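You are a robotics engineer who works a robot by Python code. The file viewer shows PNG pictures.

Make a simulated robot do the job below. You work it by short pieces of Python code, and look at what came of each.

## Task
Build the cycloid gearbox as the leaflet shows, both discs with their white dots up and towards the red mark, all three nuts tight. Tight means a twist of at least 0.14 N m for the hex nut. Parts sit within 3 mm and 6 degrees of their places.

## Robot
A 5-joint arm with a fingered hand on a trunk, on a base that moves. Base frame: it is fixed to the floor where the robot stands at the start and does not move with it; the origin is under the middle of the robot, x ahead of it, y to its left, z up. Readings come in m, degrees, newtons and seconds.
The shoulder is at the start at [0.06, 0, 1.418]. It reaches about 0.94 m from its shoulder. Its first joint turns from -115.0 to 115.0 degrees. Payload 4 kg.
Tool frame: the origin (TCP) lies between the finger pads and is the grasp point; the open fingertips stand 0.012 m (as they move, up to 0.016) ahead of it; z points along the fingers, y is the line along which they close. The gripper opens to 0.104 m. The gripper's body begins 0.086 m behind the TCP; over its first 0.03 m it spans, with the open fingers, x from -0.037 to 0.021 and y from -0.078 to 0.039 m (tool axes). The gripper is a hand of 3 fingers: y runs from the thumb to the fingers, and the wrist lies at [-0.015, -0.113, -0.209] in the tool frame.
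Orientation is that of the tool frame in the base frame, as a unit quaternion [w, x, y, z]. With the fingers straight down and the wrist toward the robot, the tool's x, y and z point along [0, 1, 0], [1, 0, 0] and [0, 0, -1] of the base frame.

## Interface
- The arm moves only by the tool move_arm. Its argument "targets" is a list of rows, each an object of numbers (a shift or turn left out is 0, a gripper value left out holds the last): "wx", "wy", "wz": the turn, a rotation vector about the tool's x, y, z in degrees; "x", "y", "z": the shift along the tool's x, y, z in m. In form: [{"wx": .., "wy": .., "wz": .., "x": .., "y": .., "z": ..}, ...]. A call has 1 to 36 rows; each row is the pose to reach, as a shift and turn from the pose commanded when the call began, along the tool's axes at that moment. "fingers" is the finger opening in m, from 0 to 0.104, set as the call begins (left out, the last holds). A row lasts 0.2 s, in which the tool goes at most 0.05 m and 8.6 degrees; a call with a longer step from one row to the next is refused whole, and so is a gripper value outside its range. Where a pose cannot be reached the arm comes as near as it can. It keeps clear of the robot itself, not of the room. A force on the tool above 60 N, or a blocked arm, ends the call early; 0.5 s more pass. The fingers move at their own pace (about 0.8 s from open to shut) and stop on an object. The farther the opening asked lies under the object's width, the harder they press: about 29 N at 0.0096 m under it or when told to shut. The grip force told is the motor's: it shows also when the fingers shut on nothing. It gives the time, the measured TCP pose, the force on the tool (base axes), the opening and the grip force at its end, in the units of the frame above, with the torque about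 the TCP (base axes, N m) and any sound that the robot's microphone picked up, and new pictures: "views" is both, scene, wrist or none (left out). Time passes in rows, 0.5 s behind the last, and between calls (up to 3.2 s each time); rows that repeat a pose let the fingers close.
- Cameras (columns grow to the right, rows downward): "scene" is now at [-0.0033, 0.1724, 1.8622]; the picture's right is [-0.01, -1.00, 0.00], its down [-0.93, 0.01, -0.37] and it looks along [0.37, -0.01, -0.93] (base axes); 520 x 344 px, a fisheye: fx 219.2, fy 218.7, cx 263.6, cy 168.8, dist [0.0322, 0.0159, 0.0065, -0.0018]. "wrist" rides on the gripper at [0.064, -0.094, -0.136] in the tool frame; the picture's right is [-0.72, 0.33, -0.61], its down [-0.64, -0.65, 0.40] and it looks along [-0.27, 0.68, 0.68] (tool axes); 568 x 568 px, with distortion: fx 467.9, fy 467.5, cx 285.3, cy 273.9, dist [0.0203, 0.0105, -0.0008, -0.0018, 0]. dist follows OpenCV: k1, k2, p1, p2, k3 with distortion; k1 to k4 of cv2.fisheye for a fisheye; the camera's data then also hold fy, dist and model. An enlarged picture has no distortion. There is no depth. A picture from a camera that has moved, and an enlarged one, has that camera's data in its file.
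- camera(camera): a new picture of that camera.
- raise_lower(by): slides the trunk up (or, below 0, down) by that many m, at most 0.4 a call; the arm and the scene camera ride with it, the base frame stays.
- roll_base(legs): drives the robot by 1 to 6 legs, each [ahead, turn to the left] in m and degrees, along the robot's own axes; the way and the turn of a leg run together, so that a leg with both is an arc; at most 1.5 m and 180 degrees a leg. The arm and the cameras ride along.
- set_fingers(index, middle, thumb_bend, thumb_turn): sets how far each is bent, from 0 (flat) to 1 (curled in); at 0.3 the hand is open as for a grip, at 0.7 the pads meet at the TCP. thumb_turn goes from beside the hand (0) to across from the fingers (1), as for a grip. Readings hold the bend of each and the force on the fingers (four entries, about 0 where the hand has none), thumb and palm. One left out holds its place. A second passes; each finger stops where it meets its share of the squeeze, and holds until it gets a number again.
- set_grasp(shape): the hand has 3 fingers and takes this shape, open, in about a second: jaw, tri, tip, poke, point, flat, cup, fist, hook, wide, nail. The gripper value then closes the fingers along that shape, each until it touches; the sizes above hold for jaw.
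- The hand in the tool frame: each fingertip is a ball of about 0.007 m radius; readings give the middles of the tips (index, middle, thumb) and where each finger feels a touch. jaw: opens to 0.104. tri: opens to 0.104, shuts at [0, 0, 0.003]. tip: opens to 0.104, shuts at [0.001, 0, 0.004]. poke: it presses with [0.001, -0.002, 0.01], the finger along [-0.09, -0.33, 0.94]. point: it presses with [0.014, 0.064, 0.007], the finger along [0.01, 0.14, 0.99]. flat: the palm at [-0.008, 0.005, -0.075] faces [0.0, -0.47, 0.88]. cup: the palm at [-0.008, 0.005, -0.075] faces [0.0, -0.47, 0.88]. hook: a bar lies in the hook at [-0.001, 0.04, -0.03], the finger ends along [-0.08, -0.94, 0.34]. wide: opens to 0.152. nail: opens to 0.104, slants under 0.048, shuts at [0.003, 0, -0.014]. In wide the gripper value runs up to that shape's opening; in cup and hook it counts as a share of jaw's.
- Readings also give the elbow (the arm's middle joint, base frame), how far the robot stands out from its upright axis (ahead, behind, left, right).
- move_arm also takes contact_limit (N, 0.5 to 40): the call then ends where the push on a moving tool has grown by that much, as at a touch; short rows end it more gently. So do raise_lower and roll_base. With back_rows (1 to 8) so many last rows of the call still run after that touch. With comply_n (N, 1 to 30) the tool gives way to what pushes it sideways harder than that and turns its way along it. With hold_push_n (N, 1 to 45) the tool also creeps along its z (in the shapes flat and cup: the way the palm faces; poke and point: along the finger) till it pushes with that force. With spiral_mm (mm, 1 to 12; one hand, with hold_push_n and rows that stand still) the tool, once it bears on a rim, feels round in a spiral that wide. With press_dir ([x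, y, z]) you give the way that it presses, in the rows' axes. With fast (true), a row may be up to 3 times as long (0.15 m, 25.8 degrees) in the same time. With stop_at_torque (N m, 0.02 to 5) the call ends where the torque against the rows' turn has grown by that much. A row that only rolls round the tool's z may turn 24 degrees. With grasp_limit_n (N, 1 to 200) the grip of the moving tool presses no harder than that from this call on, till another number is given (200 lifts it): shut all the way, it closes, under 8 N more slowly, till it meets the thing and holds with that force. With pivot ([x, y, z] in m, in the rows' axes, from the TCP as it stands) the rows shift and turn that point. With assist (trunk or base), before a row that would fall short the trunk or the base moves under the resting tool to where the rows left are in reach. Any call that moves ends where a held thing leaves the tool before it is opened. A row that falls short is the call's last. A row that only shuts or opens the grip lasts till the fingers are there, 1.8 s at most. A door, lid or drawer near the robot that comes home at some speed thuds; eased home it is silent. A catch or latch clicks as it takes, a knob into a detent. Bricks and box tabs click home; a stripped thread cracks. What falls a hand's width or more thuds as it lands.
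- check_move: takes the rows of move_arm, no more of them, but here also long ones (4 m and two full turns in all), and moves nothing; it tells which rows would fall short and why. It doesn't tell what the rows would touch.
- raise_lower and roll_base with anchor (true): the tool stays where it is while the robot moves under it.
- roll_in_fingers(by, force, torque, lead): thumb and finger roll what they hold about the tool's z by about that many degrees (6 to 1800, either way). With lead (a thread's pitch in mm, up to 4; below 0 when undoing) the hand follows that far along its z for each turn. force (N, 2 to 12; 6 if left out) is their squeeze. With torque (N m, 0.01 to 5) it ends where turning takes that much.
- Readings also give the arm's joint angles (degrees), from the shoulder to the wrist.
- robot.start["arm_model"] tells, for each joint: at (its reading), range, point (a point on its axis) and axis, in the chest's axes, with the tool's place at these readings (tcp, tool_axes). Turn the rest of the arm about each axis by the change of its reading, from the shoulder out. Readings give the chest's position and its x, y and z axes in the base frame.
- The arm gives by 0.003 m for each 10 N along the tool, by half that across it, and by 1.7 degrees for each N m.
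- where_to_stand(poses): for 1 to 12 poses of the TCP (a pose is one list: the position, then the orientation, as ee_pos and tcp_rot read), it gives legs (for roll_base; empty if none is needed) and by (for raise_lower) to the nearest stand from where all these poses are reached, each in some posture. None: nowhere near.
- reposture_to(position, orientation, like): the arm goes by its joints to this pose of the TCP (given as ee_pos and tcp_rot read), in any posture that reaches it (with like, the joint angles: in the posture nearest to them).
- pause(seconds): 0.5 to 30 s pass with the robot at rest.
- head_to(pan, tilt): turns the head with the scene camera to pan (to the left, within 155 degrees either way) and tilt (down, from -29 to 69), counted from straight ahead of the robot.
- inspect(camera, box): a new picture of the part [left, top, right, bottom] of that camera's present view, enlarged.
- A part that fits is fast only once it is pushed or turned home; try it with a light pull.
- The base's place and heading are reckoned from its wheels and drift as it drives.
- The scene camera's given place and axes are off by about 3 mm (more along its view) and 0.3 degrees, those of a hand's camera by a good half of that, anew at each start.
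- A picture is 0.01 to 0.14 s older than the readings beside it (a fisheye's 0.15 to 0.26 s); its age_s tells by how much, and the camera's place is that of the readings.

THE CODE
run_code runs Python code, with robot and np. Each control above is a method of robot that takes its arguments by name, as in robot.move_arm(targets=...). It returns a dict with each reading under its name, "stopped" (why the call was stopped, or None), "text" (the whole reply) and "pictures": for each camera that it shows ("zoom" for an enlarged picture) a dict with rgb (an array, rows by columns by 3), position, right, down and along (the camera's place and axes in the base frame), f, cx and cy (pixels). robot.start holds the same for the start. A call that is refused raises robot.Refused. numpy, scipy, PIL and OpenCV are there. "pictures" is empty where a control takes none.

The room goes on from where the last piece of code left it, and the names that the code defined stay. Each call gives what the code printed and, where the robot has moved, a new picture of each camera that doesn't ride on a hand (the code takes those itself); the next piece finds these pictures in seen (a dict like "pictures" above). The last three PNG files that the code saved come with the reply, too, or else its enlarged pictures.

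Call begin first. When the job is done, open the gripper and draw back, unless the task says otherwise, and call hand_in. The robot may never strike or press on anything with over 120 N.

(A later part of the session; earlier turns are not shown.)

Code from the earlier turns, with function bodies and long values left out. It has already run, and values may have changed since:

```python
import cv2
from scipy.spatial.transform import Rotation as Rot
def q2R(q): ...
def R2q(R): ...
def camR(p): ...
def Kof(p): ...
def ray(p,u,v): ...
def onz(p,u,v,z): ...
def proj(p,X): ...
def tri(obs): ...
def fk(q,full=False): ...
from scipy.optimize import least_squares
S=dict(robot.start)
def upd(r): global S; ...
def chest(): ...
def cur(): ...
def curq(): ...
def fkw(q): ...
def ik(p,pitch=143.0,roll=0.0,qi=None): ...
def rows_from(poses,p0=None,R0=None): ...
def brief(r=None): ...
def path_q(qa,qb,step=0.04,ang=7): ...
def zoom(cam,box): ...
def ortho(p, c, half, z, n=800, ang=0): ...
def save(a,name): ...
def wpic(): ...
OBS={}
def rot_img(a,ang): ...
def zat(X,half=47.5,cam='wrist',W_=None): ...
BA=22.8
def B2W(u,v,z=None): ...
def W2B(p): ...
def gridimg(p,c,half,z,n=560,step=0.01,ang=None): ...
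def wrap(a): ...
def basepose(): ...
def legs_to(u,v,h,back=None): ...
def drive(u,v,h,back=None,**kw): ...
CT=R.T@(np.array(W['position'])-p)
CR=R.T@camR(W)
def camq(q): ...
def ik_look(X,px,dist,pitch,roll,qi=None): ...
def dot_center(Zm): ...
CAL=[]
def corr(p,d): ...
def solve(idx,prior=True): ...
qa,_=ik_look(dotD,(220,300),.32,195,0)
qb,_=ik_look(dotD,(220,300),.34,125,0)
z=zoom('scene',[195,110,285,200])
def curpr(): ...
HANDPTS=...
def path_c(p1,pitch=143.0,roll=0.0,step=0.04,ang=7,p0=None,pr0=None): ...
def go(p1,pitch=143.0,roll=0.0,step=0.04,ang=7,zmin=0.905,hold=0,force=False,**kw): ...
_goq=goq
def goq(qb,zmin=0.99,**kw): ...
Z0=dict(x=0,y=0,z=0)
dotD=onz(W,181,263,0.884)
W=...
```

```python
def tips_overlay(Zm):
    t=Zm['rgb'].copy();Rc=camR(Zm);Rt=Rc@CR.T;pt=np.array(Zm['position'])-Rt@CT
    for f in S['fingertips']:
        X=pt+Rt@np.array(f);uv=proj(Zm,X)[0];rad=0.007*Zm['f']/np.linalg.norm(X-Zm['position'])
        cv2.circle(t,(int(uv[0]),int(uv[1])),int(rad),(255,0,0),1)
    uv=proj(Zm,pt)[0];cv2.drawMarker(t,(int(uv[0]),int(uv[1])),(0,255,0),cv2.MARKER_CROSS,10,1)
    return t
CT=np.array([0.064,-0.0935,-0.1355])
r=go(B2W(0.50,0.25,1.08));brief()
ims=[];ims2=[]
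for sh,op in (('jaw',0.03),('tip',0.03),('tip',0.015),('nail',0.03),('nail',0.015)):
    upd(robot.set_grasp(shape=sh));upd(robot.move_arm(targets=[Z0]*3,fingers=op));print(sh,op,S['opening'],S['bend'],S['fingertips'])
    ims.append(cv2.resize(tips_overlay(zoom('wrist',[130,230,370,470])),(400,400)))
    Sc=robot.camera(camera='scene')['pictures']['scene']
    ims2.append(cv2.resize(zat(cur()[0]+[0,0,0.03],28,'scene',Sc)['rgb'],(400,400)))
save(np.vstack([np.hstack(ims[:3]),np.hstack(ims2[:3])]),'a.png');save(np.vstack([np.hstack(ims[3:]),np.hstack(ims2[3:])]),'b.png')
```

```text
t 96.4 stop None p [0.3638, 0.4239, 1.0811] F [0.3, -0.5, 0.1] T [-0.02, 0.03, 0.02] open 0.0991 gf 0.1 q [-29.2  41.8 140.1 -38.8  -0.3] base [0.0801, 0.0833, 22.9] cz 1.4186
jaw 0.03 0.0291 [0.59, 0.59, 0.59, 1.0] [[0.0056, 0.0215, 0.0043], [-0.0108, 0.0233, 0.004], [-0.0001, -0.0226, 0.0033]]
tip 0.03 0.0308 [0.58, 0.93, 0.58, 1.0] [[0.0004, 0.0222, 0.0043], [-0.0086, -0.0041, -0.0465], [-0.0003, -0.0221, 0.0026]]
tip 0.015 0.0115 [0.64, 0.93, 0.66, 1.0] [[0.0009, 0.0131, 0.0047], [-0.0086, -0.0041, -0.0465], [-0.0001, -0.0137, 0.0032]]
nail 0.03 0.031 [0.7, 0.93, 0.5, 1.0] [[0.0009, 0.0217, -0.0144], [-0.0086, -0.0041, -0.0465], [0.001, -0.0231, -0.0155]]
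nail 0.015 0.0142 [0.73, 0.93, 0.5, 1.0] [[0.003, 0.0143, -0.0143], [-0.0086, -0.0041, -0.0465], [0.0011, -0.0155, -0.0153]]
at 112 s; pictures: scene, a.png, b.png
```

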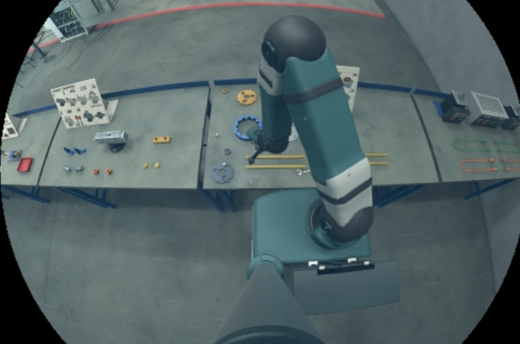

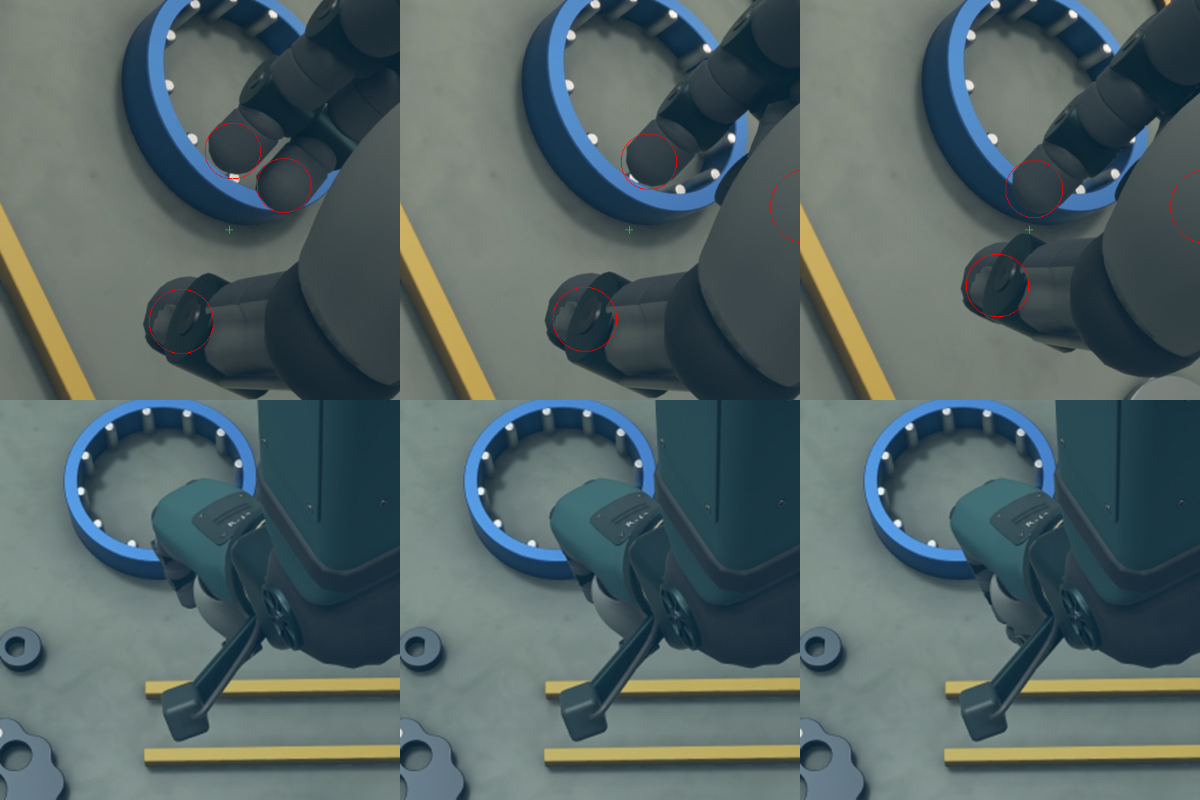

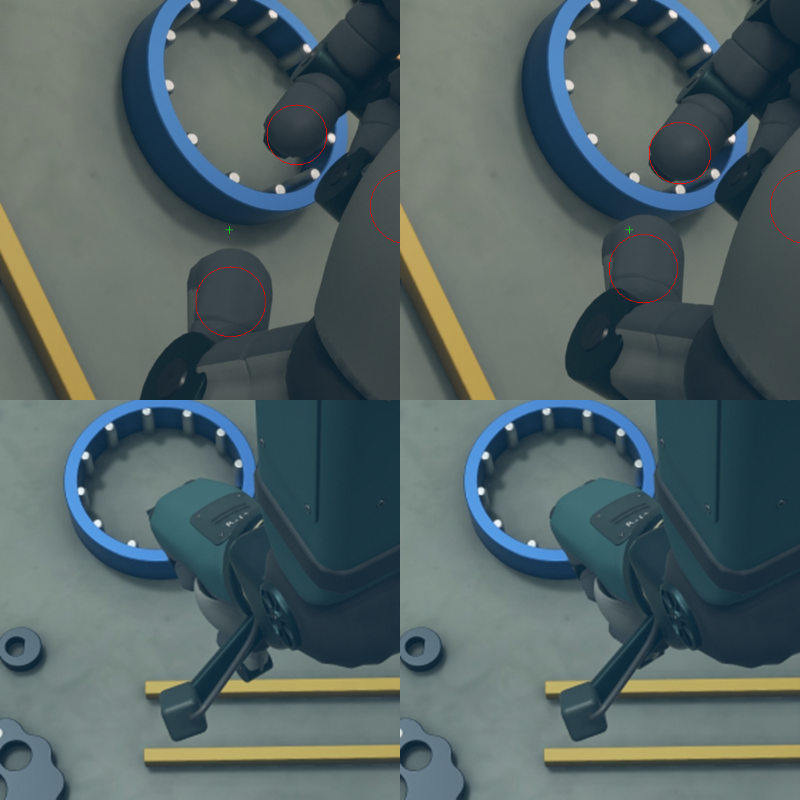

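```python
def rel(d,step=0.04,hold=0,n=None,**kw):
    # shift by d (world axes) from the commanded pose; pitch and roll stay, the yaw follows the arm
    p0,Rm=cur();pi,ro=curpr();d=np.array(d,float)
    n=n or max(1,int(np.ceil(np.linalg.norm(d)/step)))
    q,_=ik(p0,pi,ro);R0=fkw(q)[1];ps=[]
    for i in range(1,n+1):
        p=p0+d*i/n;q,ok=ik(p,pi,ro,q)
        ps.append((p,fkw(q)[1]))
    ps+= [ps[-1]]*hold
    r=upd(robot.move_arm(targets=rows_from(ps,p0,R0),**kw))
    if r['stopped']: print('STOP',r['stopped'])
    return r
def still(n=2,**kw): return upd(robot.move_arm(targets=[Z0]*n,**kw))
upd(robot.set_grasp(shape='jaw'));still(fingers=0.03)
r=go(B2W(0.45,0.14,0.93));brief()
r=go(B2W(0.45,0.14,0.90),zmin=None);brief()
r=rel([0,0,-0.025],step=0.001,contact_limit=2);print(r['text'])
r=upd(robot.pause(seconds=0.5));print(r['mean force'],r['ee_pos'],r['finger forces'])
```

```text
t 116.8 stop None p [0.3598, 0.3037, 0.9286] F [-0.1, -0.3, 0.4] T [0.05, -0.05, 0.03] open 0.0297 gf 0.0 q [-15.8  76.6 134.6 -68.3   0.2] base [0.0801, 0.0833, 22.9] cz 1.4186
t 117.4 stop None p [0.3617, 0.3053, 0.9008] F [-0.2, -0.9, -0.7] T [0.03, 0.03, 0.02] open 0.0297 gf 0.2 q [-15.7  81.3 130.  -68.4   0.1] base [0.0801, 0.0833, 22.9] cz 1.4186
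STOP stopped in row 11: the force on the tool changed by as much as was asked; the commanded pose now lies on the row's line, as far along as the tool got
clock: 120.1
ee_pos: [0.3602, 0.3025, 0.8944]
tcp_rot: [0.002, 0.436, 0.9, 0.001]
wrist_force: [-1.5, -0.5, 2.9]
torque: [0.03, -0.07, -0.04]
opening: 0.0296
grasp_force: 0.2
shape: jaw
bend: [0.58, 0.59, 0.58, 1.0]
finger forces: [0.0, 2.2, 0.0, 0.0, 0.0, 0.1]
fingertips: [[0.0056, 0.0223, 0.0042], [-0.0108, 0.0205, 0.0046], [-0.0004, -0.0231, 0.0039]]
touch: [-, [-0.0114, 0.0346, 0.0023], -]
joint angles: [-15.4, 82.8, 0.0, 129.1, 0.0, -69.0, -0.2]
elbow: [0.4015, 0.3154, 1.4236]
joints allow a turn about the tool's z of: [0.0, 0.0]
trunk travel left (down, up): [-0.931, 0.059]
robot x, y, heading: [0.0801, 0.0833, 22.9]
stands out: [0.467, 0.286, 0.326, 0.326]
chest position: [0.0773, 0.0826, 1.4175]
chest axes: [[0.9227, 0.3855, 0.0002], [-0.3855, 0.9227, -0.0001], [-0.0002, 0.0, 1.0]]
head pan, tilt: [-0.8, 68.2]
stopped in row 11: the force on the tool changed by as much as was asked; the commanded pose now lies on the row's line, as far along as the tool got
[-1.35, -0.78, 1.84] [0.3602, 0.3024, 0.8945] [0.0, 2.5, 0.0, 0.1, 0.0, 0.0]
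at 121 s; pictures: scene
```

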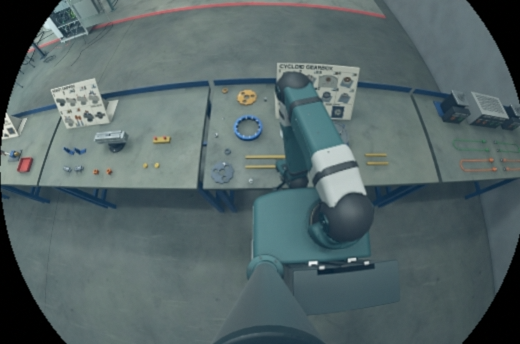

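```python
W=wpic();save(W['rgb'],'a.png');save(tips_overlay(zoom('wrist',[130,230,370,470])),'b.png')
r=rel([0,0,0.03]);brief()
```

```text
t 121.3 stop None p [0.3606, 0.3014, 0.924] F [-0.4, 0.4, 0.5] T [0.01, -0.01, 0.02] open 0.03 gf 0.1 q [-15.2  77.5 134.  -68.6  -0.4] base [0.0801, 0.0833, 22.9] cz 1.4174
at 121 s; pictures: scene, a.png, b.png
```

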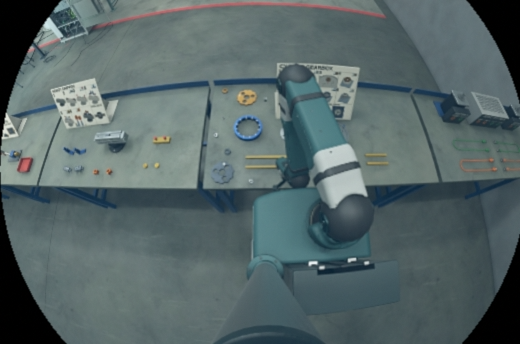

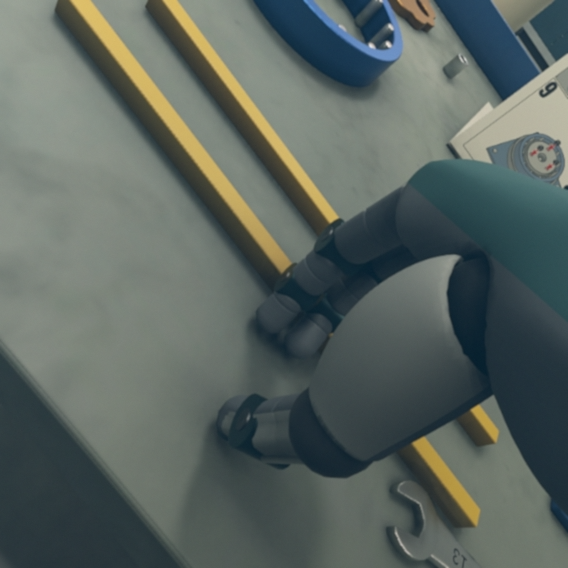

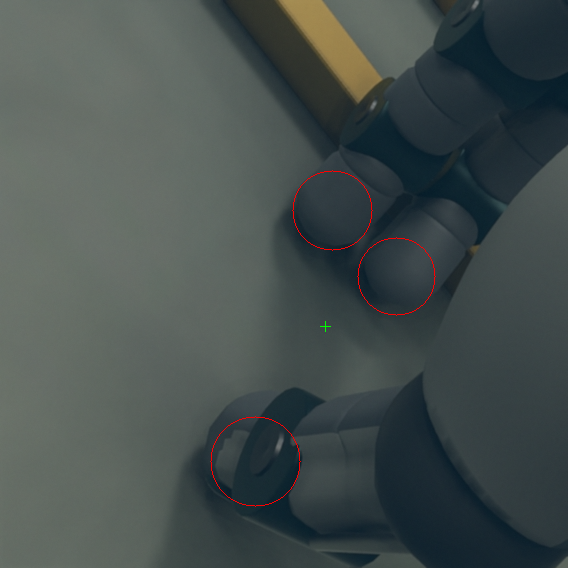

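```python
r=rel([0,0,0.03]);
r=go(B2W(0.635,0.17,0.95));still(fingers=0.012)
r=go(B2W(0.635,0.17,0.902),zmin=None);brief()
r=rel([0,0,-0.025],step=0.001,contact_limit=2);print(r['ee_pos'],r['fingertips'],r.get('touch'))
r=upd(robot.pause(seconds=0.5));print(r['mean force'],r['ee_pos'],r['finger forces'])
W=wpic();save(tips_overlay(zoom('wrist',[130,230,370,470])),'b.png');print(W['position'])
r=rel([0,0,0.05]);brief()
```

```text
t 126.0 stop None p [0.5178, 0.4027, 0.8989] F [0.2, 0.0, -0.4] T [0.0, -0.01, -0.01] open 0.0118 gf 0.1 q [-13.4  76.1 104.3 -37.2   0.4] base [0.0801, 0.0833, 22.9] cz 1.4175
STOP stopped in row 9: the force on the tool changed by as much as was asked; the commanded pose now lies on the row's line, as far along as the tool got
[0.5165, 0.4038, 0.8921] [[0.0053, 0.0122, 0.0038], [-0.0103, 0.0127, 0.004], [-0.0002, -0.0137, 0.0025]] [None, None, [0.0037, -0.0165, 0.012]]
[0.02, -0.19, 0.52] [0.5166, 0.4038, 0.8921] [0.2, 0.0, 0.0, 0.0, 0.4, 0.0]
[0.4055 0.3997 1.028 ]
t 129.7 stop None p [0.5178, 0.4034, 0.9419] F [0.4, 0.2, -0.7] T [0.02, -0.01, -0.02] open 0.012 gf 0.0 q [-13.2  68.8 110.4 -36.    0.3] base [0.0801, 0.0833, 22.9] cz 1.4174
at 130 s; pictures: scene, b.png
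```

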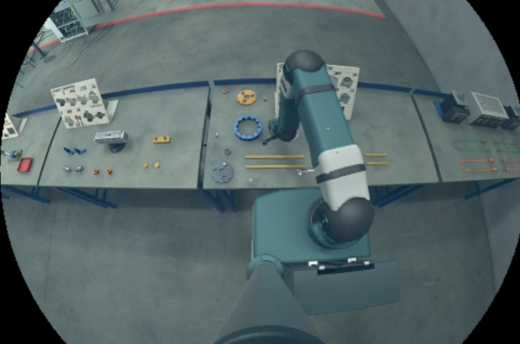

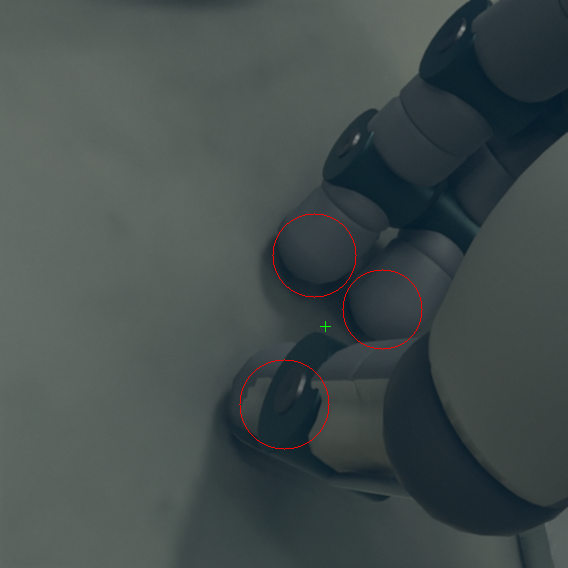

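```python
ZT=0.880
r=go(B2W(0.55,0.25,1.03));still(fingers=0.104)
dotD=np.array([0.3128,0.5784,0.888])
rng=np.random.default_rng(1)
cands2=[]
for pitch,roll in [(130,0),(143,0),(143,25),(155,60),(175,90),(185,40),(190,0),(185,-40),(175,-90),(155,-60),(143,-25),(160,0)]:
    for px,dist in (((200,330),0.26),((120,130),0.34),((200,250),0.48)):
        q,ok=ik_look(dotD,px,dist,pitch,roll);p,R=fkw(q)
        lo=(p+HANDPTS@R.T)[:,2].min()
        if ok and lo>0.925: cands2.append((p,pitch,roll))
print(len(cands2))
CAL2=[];tiles=[]
for p,pitch,roll in cands2:
    try: r=go(p,pitch,roll,zmin=0.918)
    except Exception as e: print(e,pitch,roll);continue
    upd(robot.pause(seconds=0.5))
    W=wpic();Zm=zat(dotD,36);b=dot_center(Zm)
    CAL2.append((Zm,b,cur(),W))
    t=Zm['rgb'].copy()
    if b: cv2.circle(t,(int(b[1]),int(b[2])),6,(255,0,0),-1)
    tiles.append(cv2.resize(t,(140,140)))
while len(tiles)%7: tiles.append(tiles[0]*0)
save(np.vstack([np.hstack(tiles[i:i+7]) for i in range(0,len(tiles),7)]),'a.png')
```

```text
28
at 195 s; pictures: scene, a.png
```

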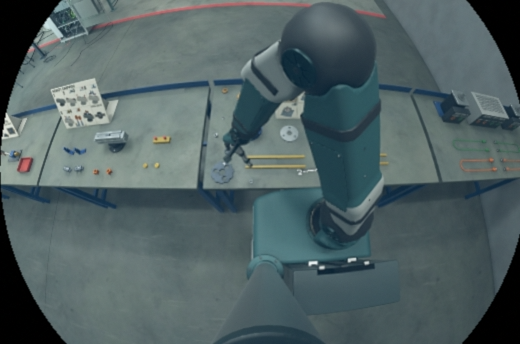

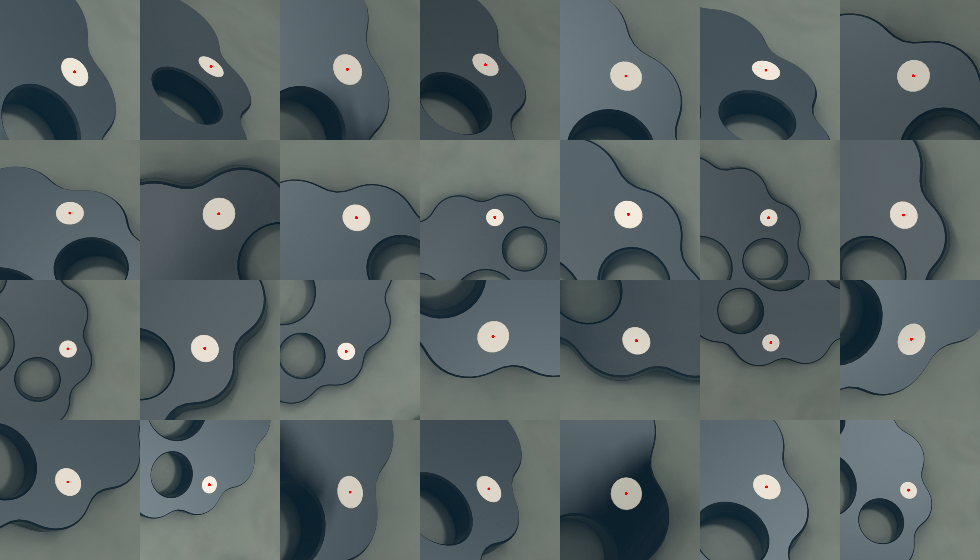

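```python
def f(x):
    res=[]
    for data,X in ((CAL2,x[:3]),(CAL[:10],np.r_[x[9:11],x[2]])):
        for Zm,b,_,_ in data:
            o,d=ray(corr(Zm,x[3:9]),b[1],b[2]);v=X-o;res+=list((v-d*(v@d))*1000/0.7)
    return np.r_[res,x[3:6]*1000/3,x[6:9]/np.radians(0.3)]
s=least_squares(f,np.r_[dotD,np.zeros(6),0.3278,0.599],x_scale=1e-3)
cov=np.linalg.inv(s.jac.T@s.jac);sd=np.sqrt(np.diag(cov))
print(s.x[:3],s.x[3:6]*1000,np.degrees(s.x[6:9]));print(sd[:6]*1000,np.degrees(sd[6:9]));print(np.linalg.norm(s.fun[:-6].reshape(-1,3),axis=1)*0.7)
DC=s.x[3:9].copy()
CTs=np.array([c[1].T@(np.array(Zm['position'])-c[0]) for Zm,b,c,W_ in CAL2+CAL]);print(CTs.mean(0),CTs.std(0))
CRs=Rot.from_matrix(np.array([c[1].T@camR(Zm) for Zm,b,c,W_ in CAL2+CAL]));m=CRs.mean();print(m.as_matrix().T,np.degrees((m.inv()*CRs).as_rotvec().std(0)))
CT_n=CTs.mean(0);CR_n=m.as_matrix()
CT=CT_n+CR_n@DC[:3];CR=CR_n@Rot.from_rotvec(DC[3:]).as_matrix();print(CT)
```

```text
[0.3102 0.5765 0.8896] [-1.0552  0.9622 -0.8729] [ 0.0832 -0.0197  0.008 ]
[0.1726 0.1921 0.4084 0.5663 0.5618 0.6453] [0.0905 0.0859 0.1005]
[1.4121 0.637  0.3955 1.3676 1.3701 0.9329 0.3658 0.9914 1.2117 0.2232 1.2591 1.1509 0.9998 0.4887 1.9402 0.6433 1.6091 0.3249 1.4438 1.0987 0.3983
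 0.0572 0.341  1.6805 1.3541 0.6166 1.3109 0.1957 0.1465 0.6266 0.5814 1.1034 0.9918 1.7582 1.1378 0.7997 0.363  0.9475]
[ 0.0639 -0.0938 -0.1353] [0.001  0.0007 0.0008]
[[-0.7191  0.3263 -0.6135]
 [-0.6409 -0.6526  0.4042]
 [-0.2684  0.6839  0.6784]] [0.0903 0.0837 0.0721]
[ 0.0643 -0.0954 -0.1348]
at 195 s; pictures: none, as the robot has not moved
```

```python
def zoom(cam,box):
    p=robot.inspect(camera=cam,box=[int(round(b)) for b in box])['pictures']['zoom']
    return corr(p,DC) if cam=='wrist' else p
def wpic(): return corr(robot.camera(camera='wrist')['pictures']['wrist'],DC)
def zat(X,half=47.5,cam='wrist',W_=None):
    W_=W if W_ is None else W_
    u,v=proj(W_,X)[0]; h,w=W_['rgb'].shape[:2]
    u=min(max(u,half),w-half-1);v=min(max(v,half),h-half-1)
    return zoom(cam,[u-half,v-half,u+half,v+half])
G0=np.array([0.650,0.122,0.936])
r=go(B2W(0.50,0.05,1.14),160,0)
GV=[]
for px,dist,pitch,roll in [((170,250),0.33,180,0),((170,250),0.30,140,0),((170,250),0.31,160,50),((170,250),0.31,165,-70),((170,250),0.31,180,90),((170,280),0.34,125,0)]:
    q,ok=ik_look(G0,px,dist,pitch,roll);p,R=fkw(q);print(ok,W2B(p),(p+HANDPTS@R.T)[:,2].min())
    try: r=go(p,pitch,roll,zmin=0.99)
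    except Exception as e: print(e);continue
    upd(robot.pause(seconds=0.5));W=wpic()
    GV.append((zat(G0,135),zat(G0+[0,0,0.018],75)))
save(np.hstack([g[1]['rgb'] for g in GV[:3]]),'a.png');save(np.hstack([g[1]['rgb'] for g in GV[3:]]),'b.png');save(np.hstack([g[0]['rgb'] for g in GV[:2]]),'c.png')
```

```text
True [ 0.6143 -0.1745  1.1003] 1.0518084208207017
True [ 0.54   -0.137   1.0315] 1.0181062136368575
True [ 0.5564 -0.1168  1.0567] 1.0183973041096224
True [ 0.6382 -0.1654  1.0859] 1.041634325495541
True [ 0.608  -0.1098  1.0804] 1.0318735280498648
True [ 0.507  -0.1065  1.0384] 1.0085503837080076
at 221 s; pictures: scene, a.png, b.png, c.png
```

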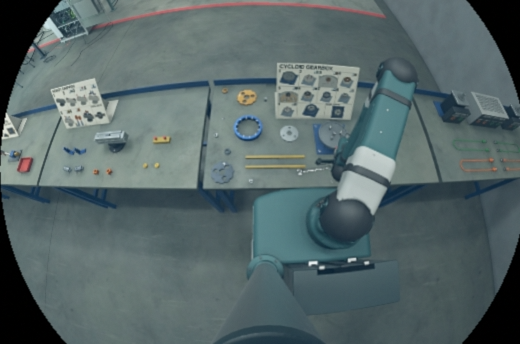

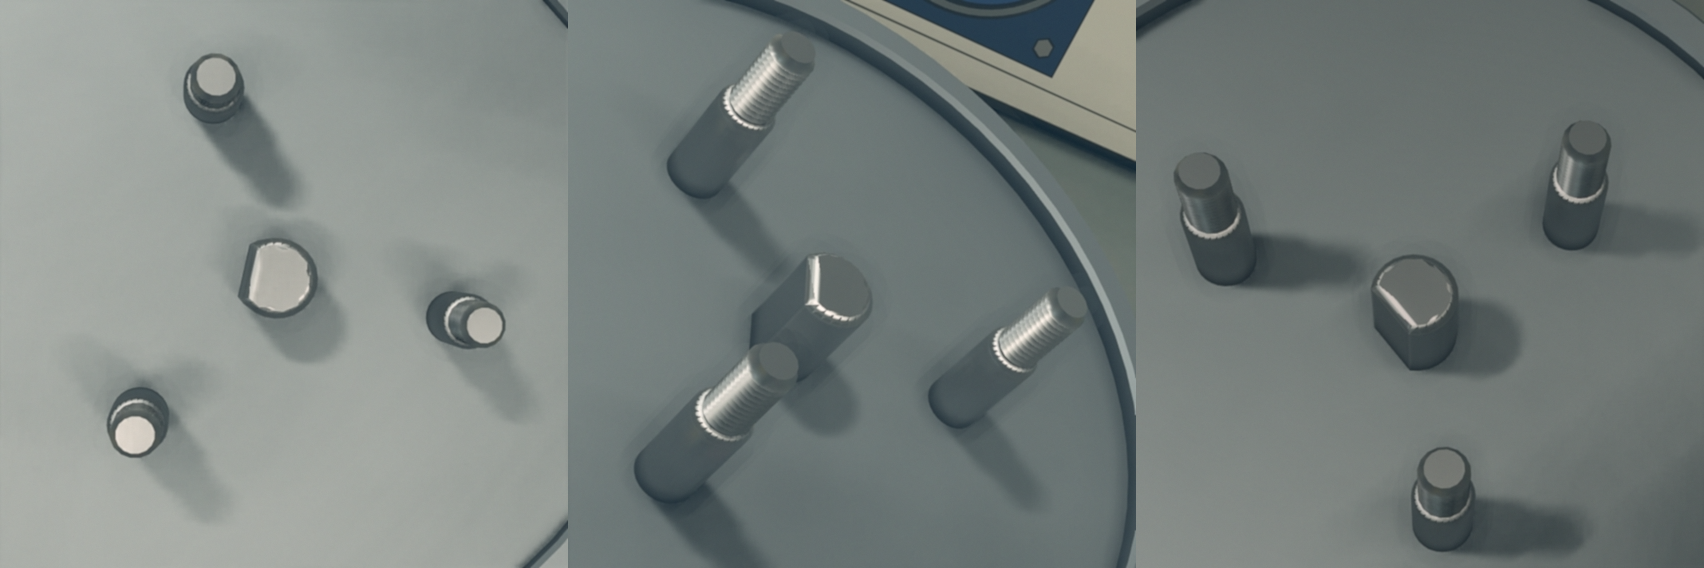

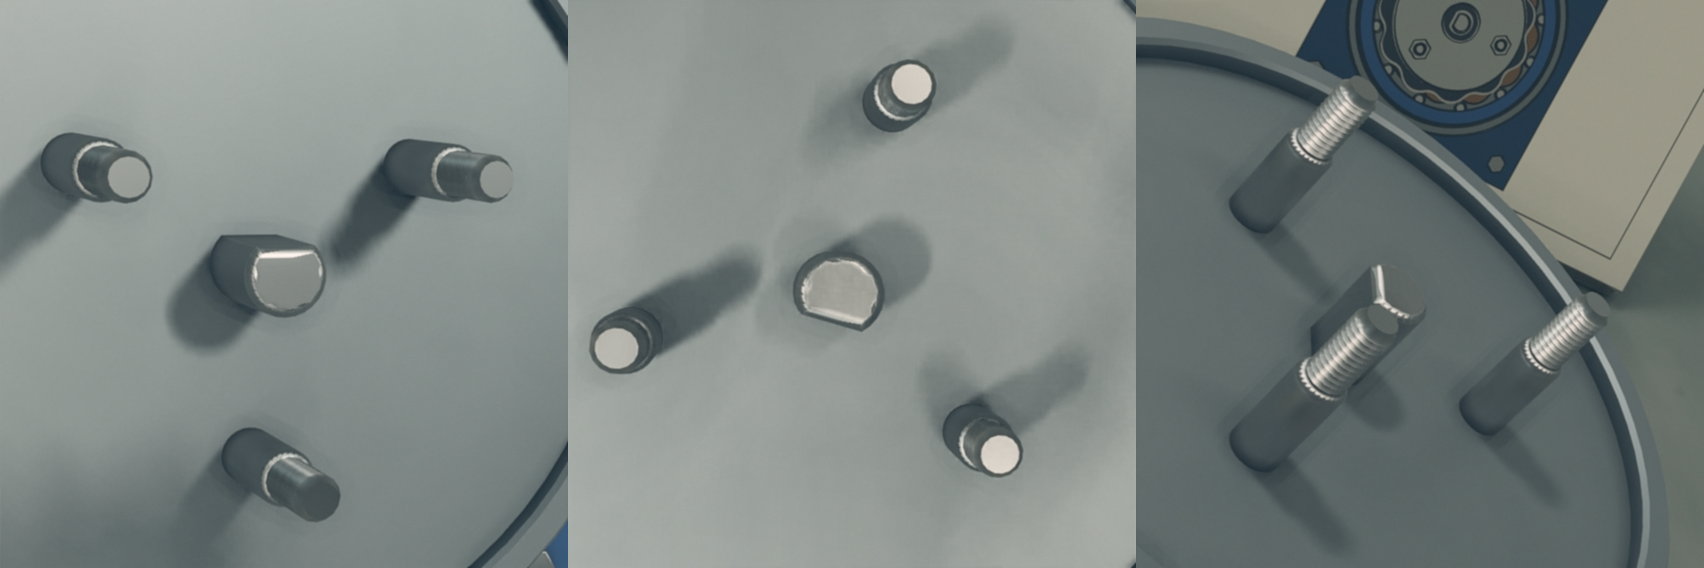

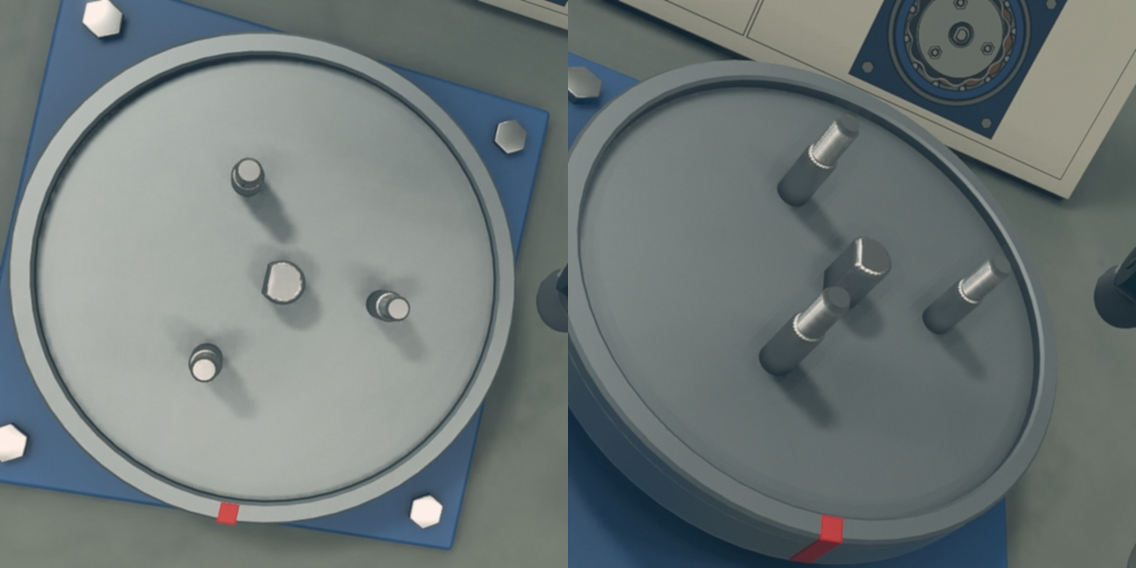

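```python
clk=[[(216,76),(135,435),(485,325)],[(227,52),(207,361),(500,303)],[(65,171),(308,468),(451,138)],[(497,179),(129,177),(317,500)],[(48,348),(431,454),(344,84)],[(222,92),(244,321),(459,307)]]
ST=[]
for k in range(3):
    X,res=tri([(GV[i][1],*clk[i][k]) for i in range(6)]);ST.append(X);print(X,np.array(res)*1000)
ST=np.array(ST);c=ST.mean(0);print(c,W2B(c),np.linalg.norm(ST-c,axis=1),np.degrees(np.arctan2((ST-c)[:,1],(ST-c)[:,0]))-BA)
def circ(cx,cy,r,z,n=48,a0=0,a1=360):
    a=np.radians(np.linspace(a0,a1,n,endpoint=(a1-a0)<360))
    return np.c_[cx+r*np.cos(a),cy+r*np.sin(a),np.full(n,z)],np.c_[-np.sin(a),np.cos(a),np.zeros(n)]
def seg(p,q,n=10):
    p,q=np.array(p,float),np.array(q,float);t=np.linspace(0,1,n)[:,None];return p+(q-p)*t,np.tile((q-p)/np.linalg.norm(q-p),(n,1))
def cat(*ms): return np.vstack([m[0] for m in ms]),np.vstack([m[1] for m in ms])
def place(m,x,y,z,yaw,tx=0,ty=0):
    R=Rot.from_rotvec(np.radians([tx,ty,0])).as_matrix()@Rot.from_euler('z',yaw,degrees=True).as_matrix();return m[0]@R.T+[x,y,z],m[1]@R.T
def draw(Zm,*ms,col=(255,0,0),img=None,scale=1):
    t=Zm['rgb'].copy() if img is None else img
    if scale!=1 and img is None: t=cv2.resize(t,None,fx=scale,fy=scale,interpolation=cv2.INTER_CUBIC)
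    for m in ms:
        for u,v in proj(Zm,m[0]):
            u=(u+0.5)*scale-0.5;v=(v+0.5)*scale-0.5
            if 0<=u<t.shape[1] and 0<=v<t.shape[0]: cv2.circle(t,(int(round(u*16)),int(round(v*16))),14,col,-1,cv2.LINE_AA,4)
    return t
def gb_model(zt=0.036,zs=0.021,zh=0.021,zr=0.004,ri=0.0745,ro=0.080):
    ms=[]
    for a in (30,150,270):
        x,y=0.034*np.cos(np.radians(a)),0.034*np.sin(np.radians(a))
        ms+=[circ(x,y,0.003,zt,16),circ(x,y,0.005,zs,16),circ(x,y,0.005,0,16)]
    ms+=[circ(0,0,0.007,0,24),circ(0,0,0.006,zh,24),circ(0,0,ri,zr,120),circ(0,0,ro,zr,120),circ(0,0,ri-0.001,0,120)]
    return cat(*ms)
m=place(gb_model(),c[0],c[1],c[2]-0.036,BA)
save(np.hstack([draw(GV[i][1],m) for i in (1,5)]),'a.png');save(np.hstack([draw(GV[i][0],m) for i in (0,1)]),'b.png')
```

```text
[0.6711 0.1506 0.9656] [0.3106 0.6834 0.9935 1.1652 0.9926 1.0331]
[0.6167 0.1277 0.9666] [0.5872 0.4407 0.7984 0.8779 0.8202 0.8794]
[0.6636 0.0922 0.9662] [0.5985 0.4915 0.6507 0.4569 0.7342 0.8069]
[0.6505 0.1235 0.9661] [ 0.6475 -0.1382  0.9661] [0.0341 0.034  0.034 ] [ 29.9432 150.0719 -90.0571]
at 221 s; pictures: a.png, b.png
```

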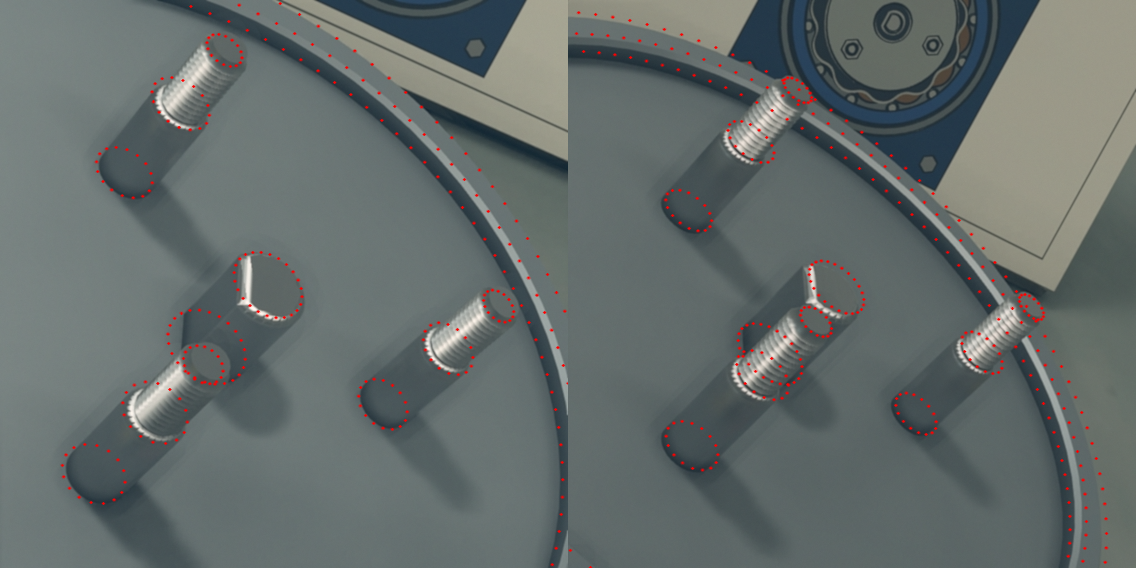

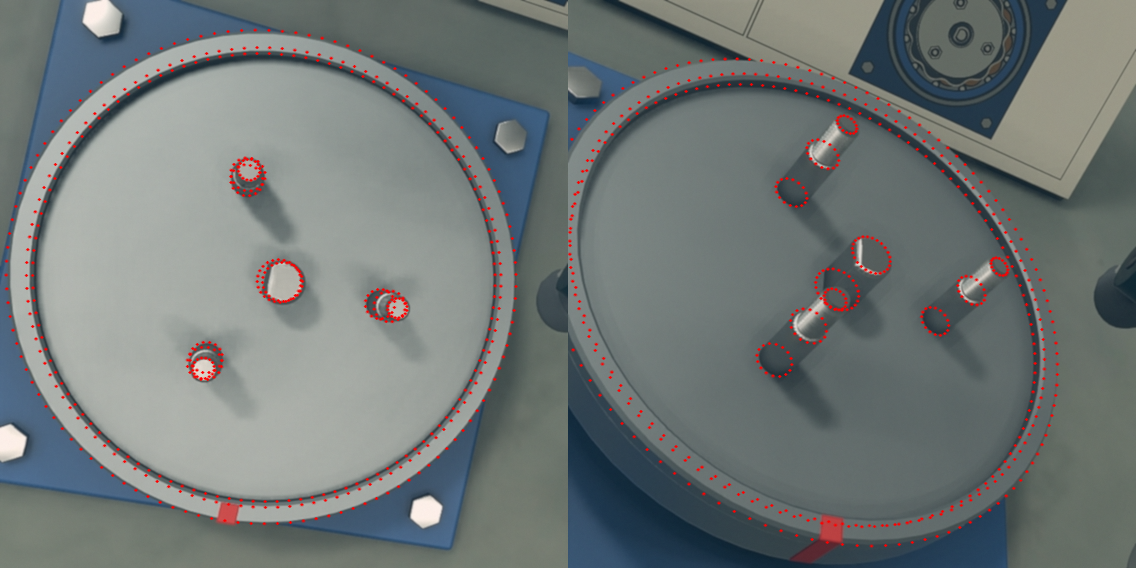

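```python
G=np.array([0.6505,0.1235,0.930]);GY=22.8
from scipy.optimize import minimize
def grads(Zm,sig):
    key='_g%g'%sig
    if key not in Zm:
        a=np.log(Zm['rgb'].astype(np.float32)+25)
        a=cv2.GaussianBlur(a,(0,0),sig)
        Zm[key]=(cv2.Sobel(a,cv2.CV_32F,1,0,ksize=3)*sig/8,cv2.Sobel(a,cv2.CV_32F,0,1,ksize=3)*sig/8)
    return Zm[key]
def escore(Zm,m,sig,per=False):
    uv=proj(Zm,m[0]);t=proj(Zm,m[0]+m[1]*1e-4)-uv;t/=np.linalg.norm(t,axis=1)[:,None]+1e-12
    gx,gy=grads(Zm,sig);h,w=gx.shape[:2]
    ins=(uv[:,0]>1)&(uv[:,0]<w-2)&(uv[:,1]>1)&(uv[:,1]<h-2)
    u=np.clip(uv[:,0],0,w-1.001);v=np.clip(uv[:,1],0,h-1.001);i=v.astype(int);j=u.astype(int);a=(v-i)[:,None];b=(u-j)[:,None]
    def sm(g): return g[i,j]*(1-a)*(1-b)+g[i+1,j]*a*(1-b)+g[i,j+1]*(1-a)*b+g[i+1,j+1]*a*b
    X,Y=sm(gx),sm(gy)
    gn=np.linalg.norm(X*t[:,1:2]-Y*t[:,0:1],axis=1);gt=np.linalg.norm(X*t[:,0:1]+Y*t[:,1:2],axis=1)
    s=np.sqrt(np.maximum(gn-gt,0)+0.01)-0.1
    s=s*ins
    return s if per else s.mean()
def fit(ims,fn,x0,sc,sigs=(5,2.5,1.2),search=None):
    # fn(x)->model ; sc: step scale per parameter
    if isinstance(ims,dict): ims=[ims]
    x=np.array(x0,float);sc=np.array(sc,float)
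    def cost(y,sig): m=fn(y); return -sum(escore(Zm,m,sig) for Zm in ims)/len(ims)
    if search:
        import itertools
        best=min((cost(x+np.array(list(d)+[0]*(len(x)-len(d))),sigs[0]),d) for d in itertools.product(*search));x=x+np.array(list(best[1])+[0]*(len(x)-len(best[1])))
    for sig in sigs:
        k=sig/sigs[0]
        s=minimize(lambda y:cost(x+y*sc,sig),np.zeros(len(x)),method='Nelder-Mead',options=dict(initial_simplex=np.vstack([np.zeros(len(x)),np.eye(len(x))*k]),xatol=0.01,fatol=1e-5,maxfev=600))
        x=x+s.x*sc
    return x,-s.fun
def rng_(a,s): return np.arange(-a,a+1e-9,s)
r=go(B2W(0.50,0.05,1.08),143,0)
W=wpic()
slC=onz(OBS['w5'],91,367,0.896);print(W2B(slC))
still(fingers=0.04)
r=go([slC[0],slC[1],0.97]);brief()
W=wpic();Zs=zat([slC[0],slC[1],0.89],48);save(W['rgb'],'a.png');save(Zs['rgb'],'b.png')
```

```text
Traceback (most recent call last):
  File "code36", line 36, in <module>
    r=go(B2W(0.50,0.05,1.08),143,0)
  File "code26", line 20, in go
    if not ok and not force: raise Exception('path not in reach')
                             ^^^^^^^^^^^^^^^^^^^^^^^^^^^^^^^^^^^^
Exception: path not in reach
at 221 s; pictures: none, as the robot has not moved
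```

```python
r=go(B2W(0.56,0.10,1.06),143,0)
slC=onz(OBS['w5'],91,367,0.896);print(W2B(slC))
still(fingers=0.04)
r=go([slC[0],slC[1],0.97]);brief()
W=wpic();Zs=zat([slC[0],slC[1],0.89],48);save(W['rgb'],'a.png');save(Zs['rgb'],'b.png')
```

```text
[0.4172 0.2758 0.896 ]
t 226.3 stop None p [0.279, 0.4162, 0.9735] F [-0.6, 0.4, -0.1] T [-0.02, -0.03, 0.01] open 0.0393 gf 0.0 q [-39.8  65.2 136.2 -58.5  -0.3] base [0.0801, 0.0833, 22.9] cz 1.4186
at 226 s; pictures: scene, a.png, b.png
```

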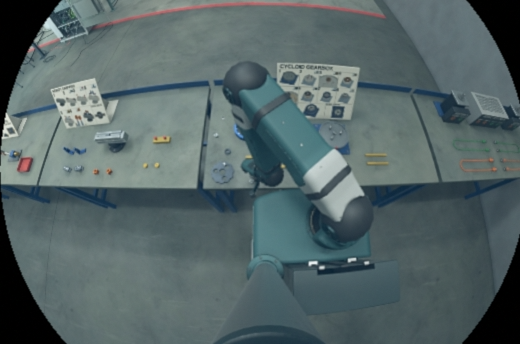

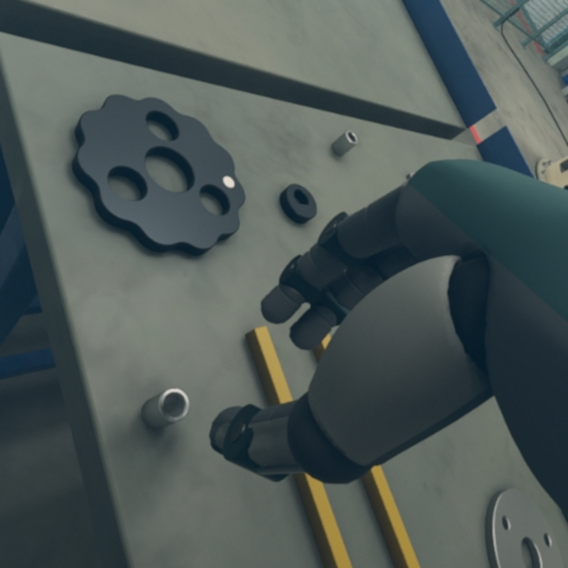

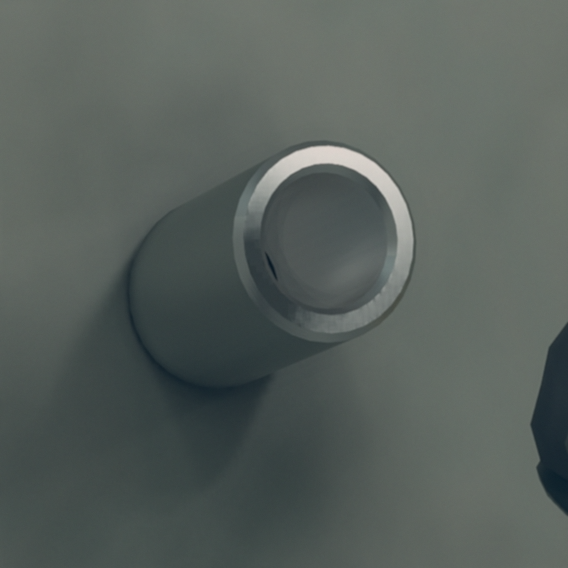

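```python
def cyl_side(Zm,x,y,r,z0,z1,n=12):
    o=np.array(Zm['position']);d=np.array([x,y])-o[:2];L=np.linalg.norm(d);d/=L;t=np.array([-d[1],d[0]])
    k=r/L;ms=[]
    for s_ in (1,-1):
        e=np.array([x,y])+r*(-k*d+s_*np.sqrt(1-k*k)*t);ms.append(seg([*e,z0],[*e,z1],n))
    a=np.degrees(np.arctan2(-d[1],-d[0]))
    ms.append(circ(x,y,r,z0,24,a-85,a+85))
    return cat(*ms)
def sleeve_m(Zm,x,y,zb,h=0.020,ro=0.008,ri=0.006):
    return cat(circ(x,y,ro-0.0005,zb+h,36),circ(x,y,ri,zb+h,36),cyl_side(Zm,x,y,ro,zb+0.0005,zb+h-0.0005))
p=onz(Zs,328,239,0.900)
x,sc=fit(Zs,lambda x:sleeve_m(Zs,x[0],x[1],ZT,x[2],x[3],x[4]),[p[0],p[1],0.020,0.008,0.006],[5e-4,5e-4,5e-4,2e-4,2e-4]);print(x*1000,sc,slC)
save(draw(Zs,sleeve_m(Zs,x[0],x[1],ZT,*x[2:])),'a.png')
```

```text
[276.1142 417.1899  21.0509   7.9236   5.9611] 0.27940686365113776 [0.2777 0.416  0.896 ]
at 226 s; pictures: a.png
```

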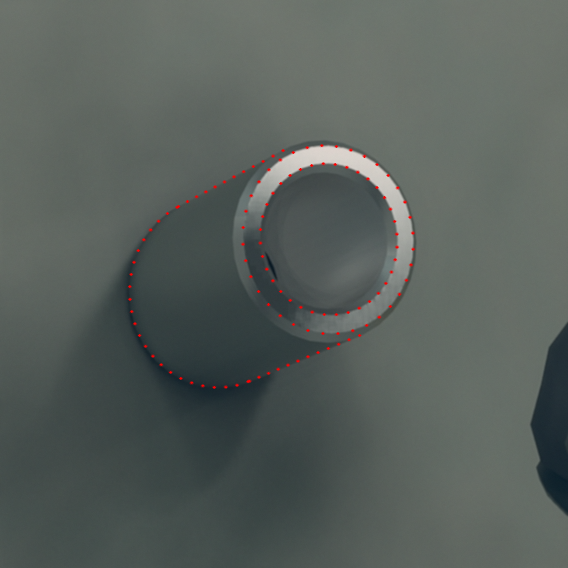

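```python
SLH=0.021
def tcp_for(X,off=(0,0),pitch=143.0,roll=0.0):
    X=np.array(X,float);p=X.copy()
    for _ in range(3):
        q,ok=ik(p,pitch,roll);R=fkw(q)[1];p=X-R@np.array([off[0],off[1],off[2] if len(off)>2 else 0])
    return p
def toolpose(Zm):
    Rt=camR(Zm)@CR.T;return np.array(Zm['position'])-Rt@CT,Rt
def intool(Zm,X):
    p,R=toolpose(Zm);return R.T@(np.array(X)-p)
def fit_sleeve(Zs,x0,zb=ZT,s=0.004):
    x,sc=fit(Zs,lambda x:sleeve_m(Zs,x[0],x[1],zb,SLH),x0[:2],[5e-4,5e-4],search=[rng_(s,0.0005)]*2);return x,sc
slC=x[:2].copy()
r=go(tcp_for([*slC,0.925],(-0.002,0)),zmin=0.90);brief()
W=wpic();Zs=zat([*slC,0.893],60);x,sc=fit_sleeve(Zs,slC);print(x,sc,intool(Zs,[*x,0.895]))
save(draw(Zs,sleeve_m(Zs,*x,ZT,SLH)),'a.png')
```

```text
t 227.3 stop None p [0.2727, 0.4163, 0.924] F [1.4, -0.2, -0.3] T [0.0, 0.03, 0.02] open 0.0393 gf 0.1 q [-40.7  74.5 129.5 -61.   -0.1] base [0.0801, 0.0833, 22.9] cz 1.4186
[0.2764 0.4157] 0.16516047041702694 [-0.0037  0.002   0.0298]
at 227 s; pictures: scene, a.png
```

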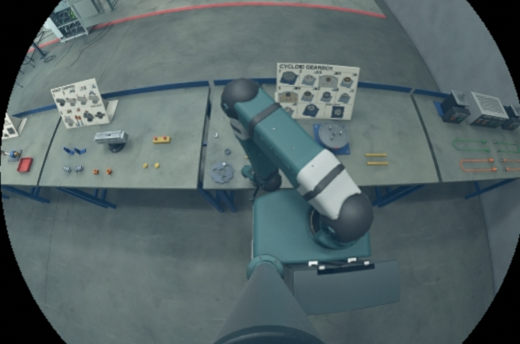

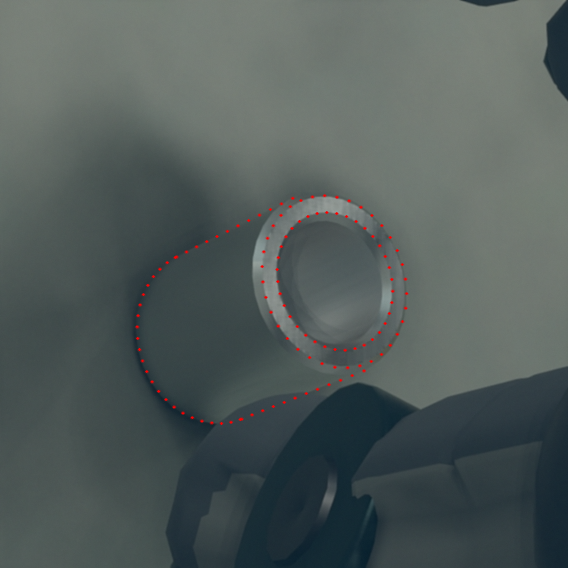

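```python
SLH=0.0205
def tshift(dx,dy,dz=0):
    R=cur()[1];v=R@np.array([dx,dy,0.]);return np.array([v[0],v[1],dz])
r=rel(tshift(-0.0017,0.001));r=rel([0,0,0.8985-0.9244],step=0.01,contact_limit=3);brief()
W=wpic();Z1=zoom('wrist',[190,270,360,440]);
still(6,fingers=0.0,grasp_limit_n=8);print(S['text'])
Z2=zoom('wrist',[190,270,360,440]);save(np.hstack([Z1['rgb'],Z2['rgb']]),'a.png')
```

```text
t 229.5 stop None p [0.2735, 0.417, 0.8987] F [-0.2, -0.6, 0.1] T [-0.01, 0.0, -0.01] open 0.0393 gf 0.1 q [-40.7  78.9 125.4 -61.4  -0.1] base [0.0801, 0.0833, 22.9] cz 1.4186
clock: 232.3
ee_pos: [0.2736, 0.4172, 0.899]
tcp_rot: [0.001, 0.228, 0.974, 0.001]
wrist_force: [-0.4, 1.2, 0.7]
mean force: [-0.02, 0.18, 0.34]
torque: [0.01, 0.0, -0.02]
opening: 0.0049
grasp_force: 5.6
shape: jaw
bend: [0.69, 0.66, 0.67, 1.0]
finger forces: [2.6, 4.5, 0.1, 0.1, 4.8, 0.0]
fingertips: [[0.0059, 0.0079, 0.0034], [-0.0122, 0.0106, 0.0055], [-0.0004, -0.0123, 0.0022]]
touch: [[0.0009, 0.0052, 0.005], [-0.0088, 0.0068, 0.0052], [-0.0018, -0.0063, 0.0031]]
joint angles: [-40.7, 78.8, 0.0, 125.5, 0.0, -61.4, -0.2]
elbow: [0.2848, 0.4129, 1.4487]
joints allow a turn about the tool's z of: [0.0, 0.0]
trunk travel left (down, up): [-0.931, 0.059]
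robot x, y, heading: [0.0801, 0.0833, 22.9]
stands out: [0.398, 0.286, 0.326, 0.326]
chest position: [0.0796, 0.0822, 1.4186]
chest axes: [[0.9227, 0.3855, 0.0], [-0.3855, 0.9227, -0.0002], [-0.0001, 0.0002, 1.0]]
head pan, tilt: [-0.8, 68.2]
at 232 s; pictures: scene, a.png
```

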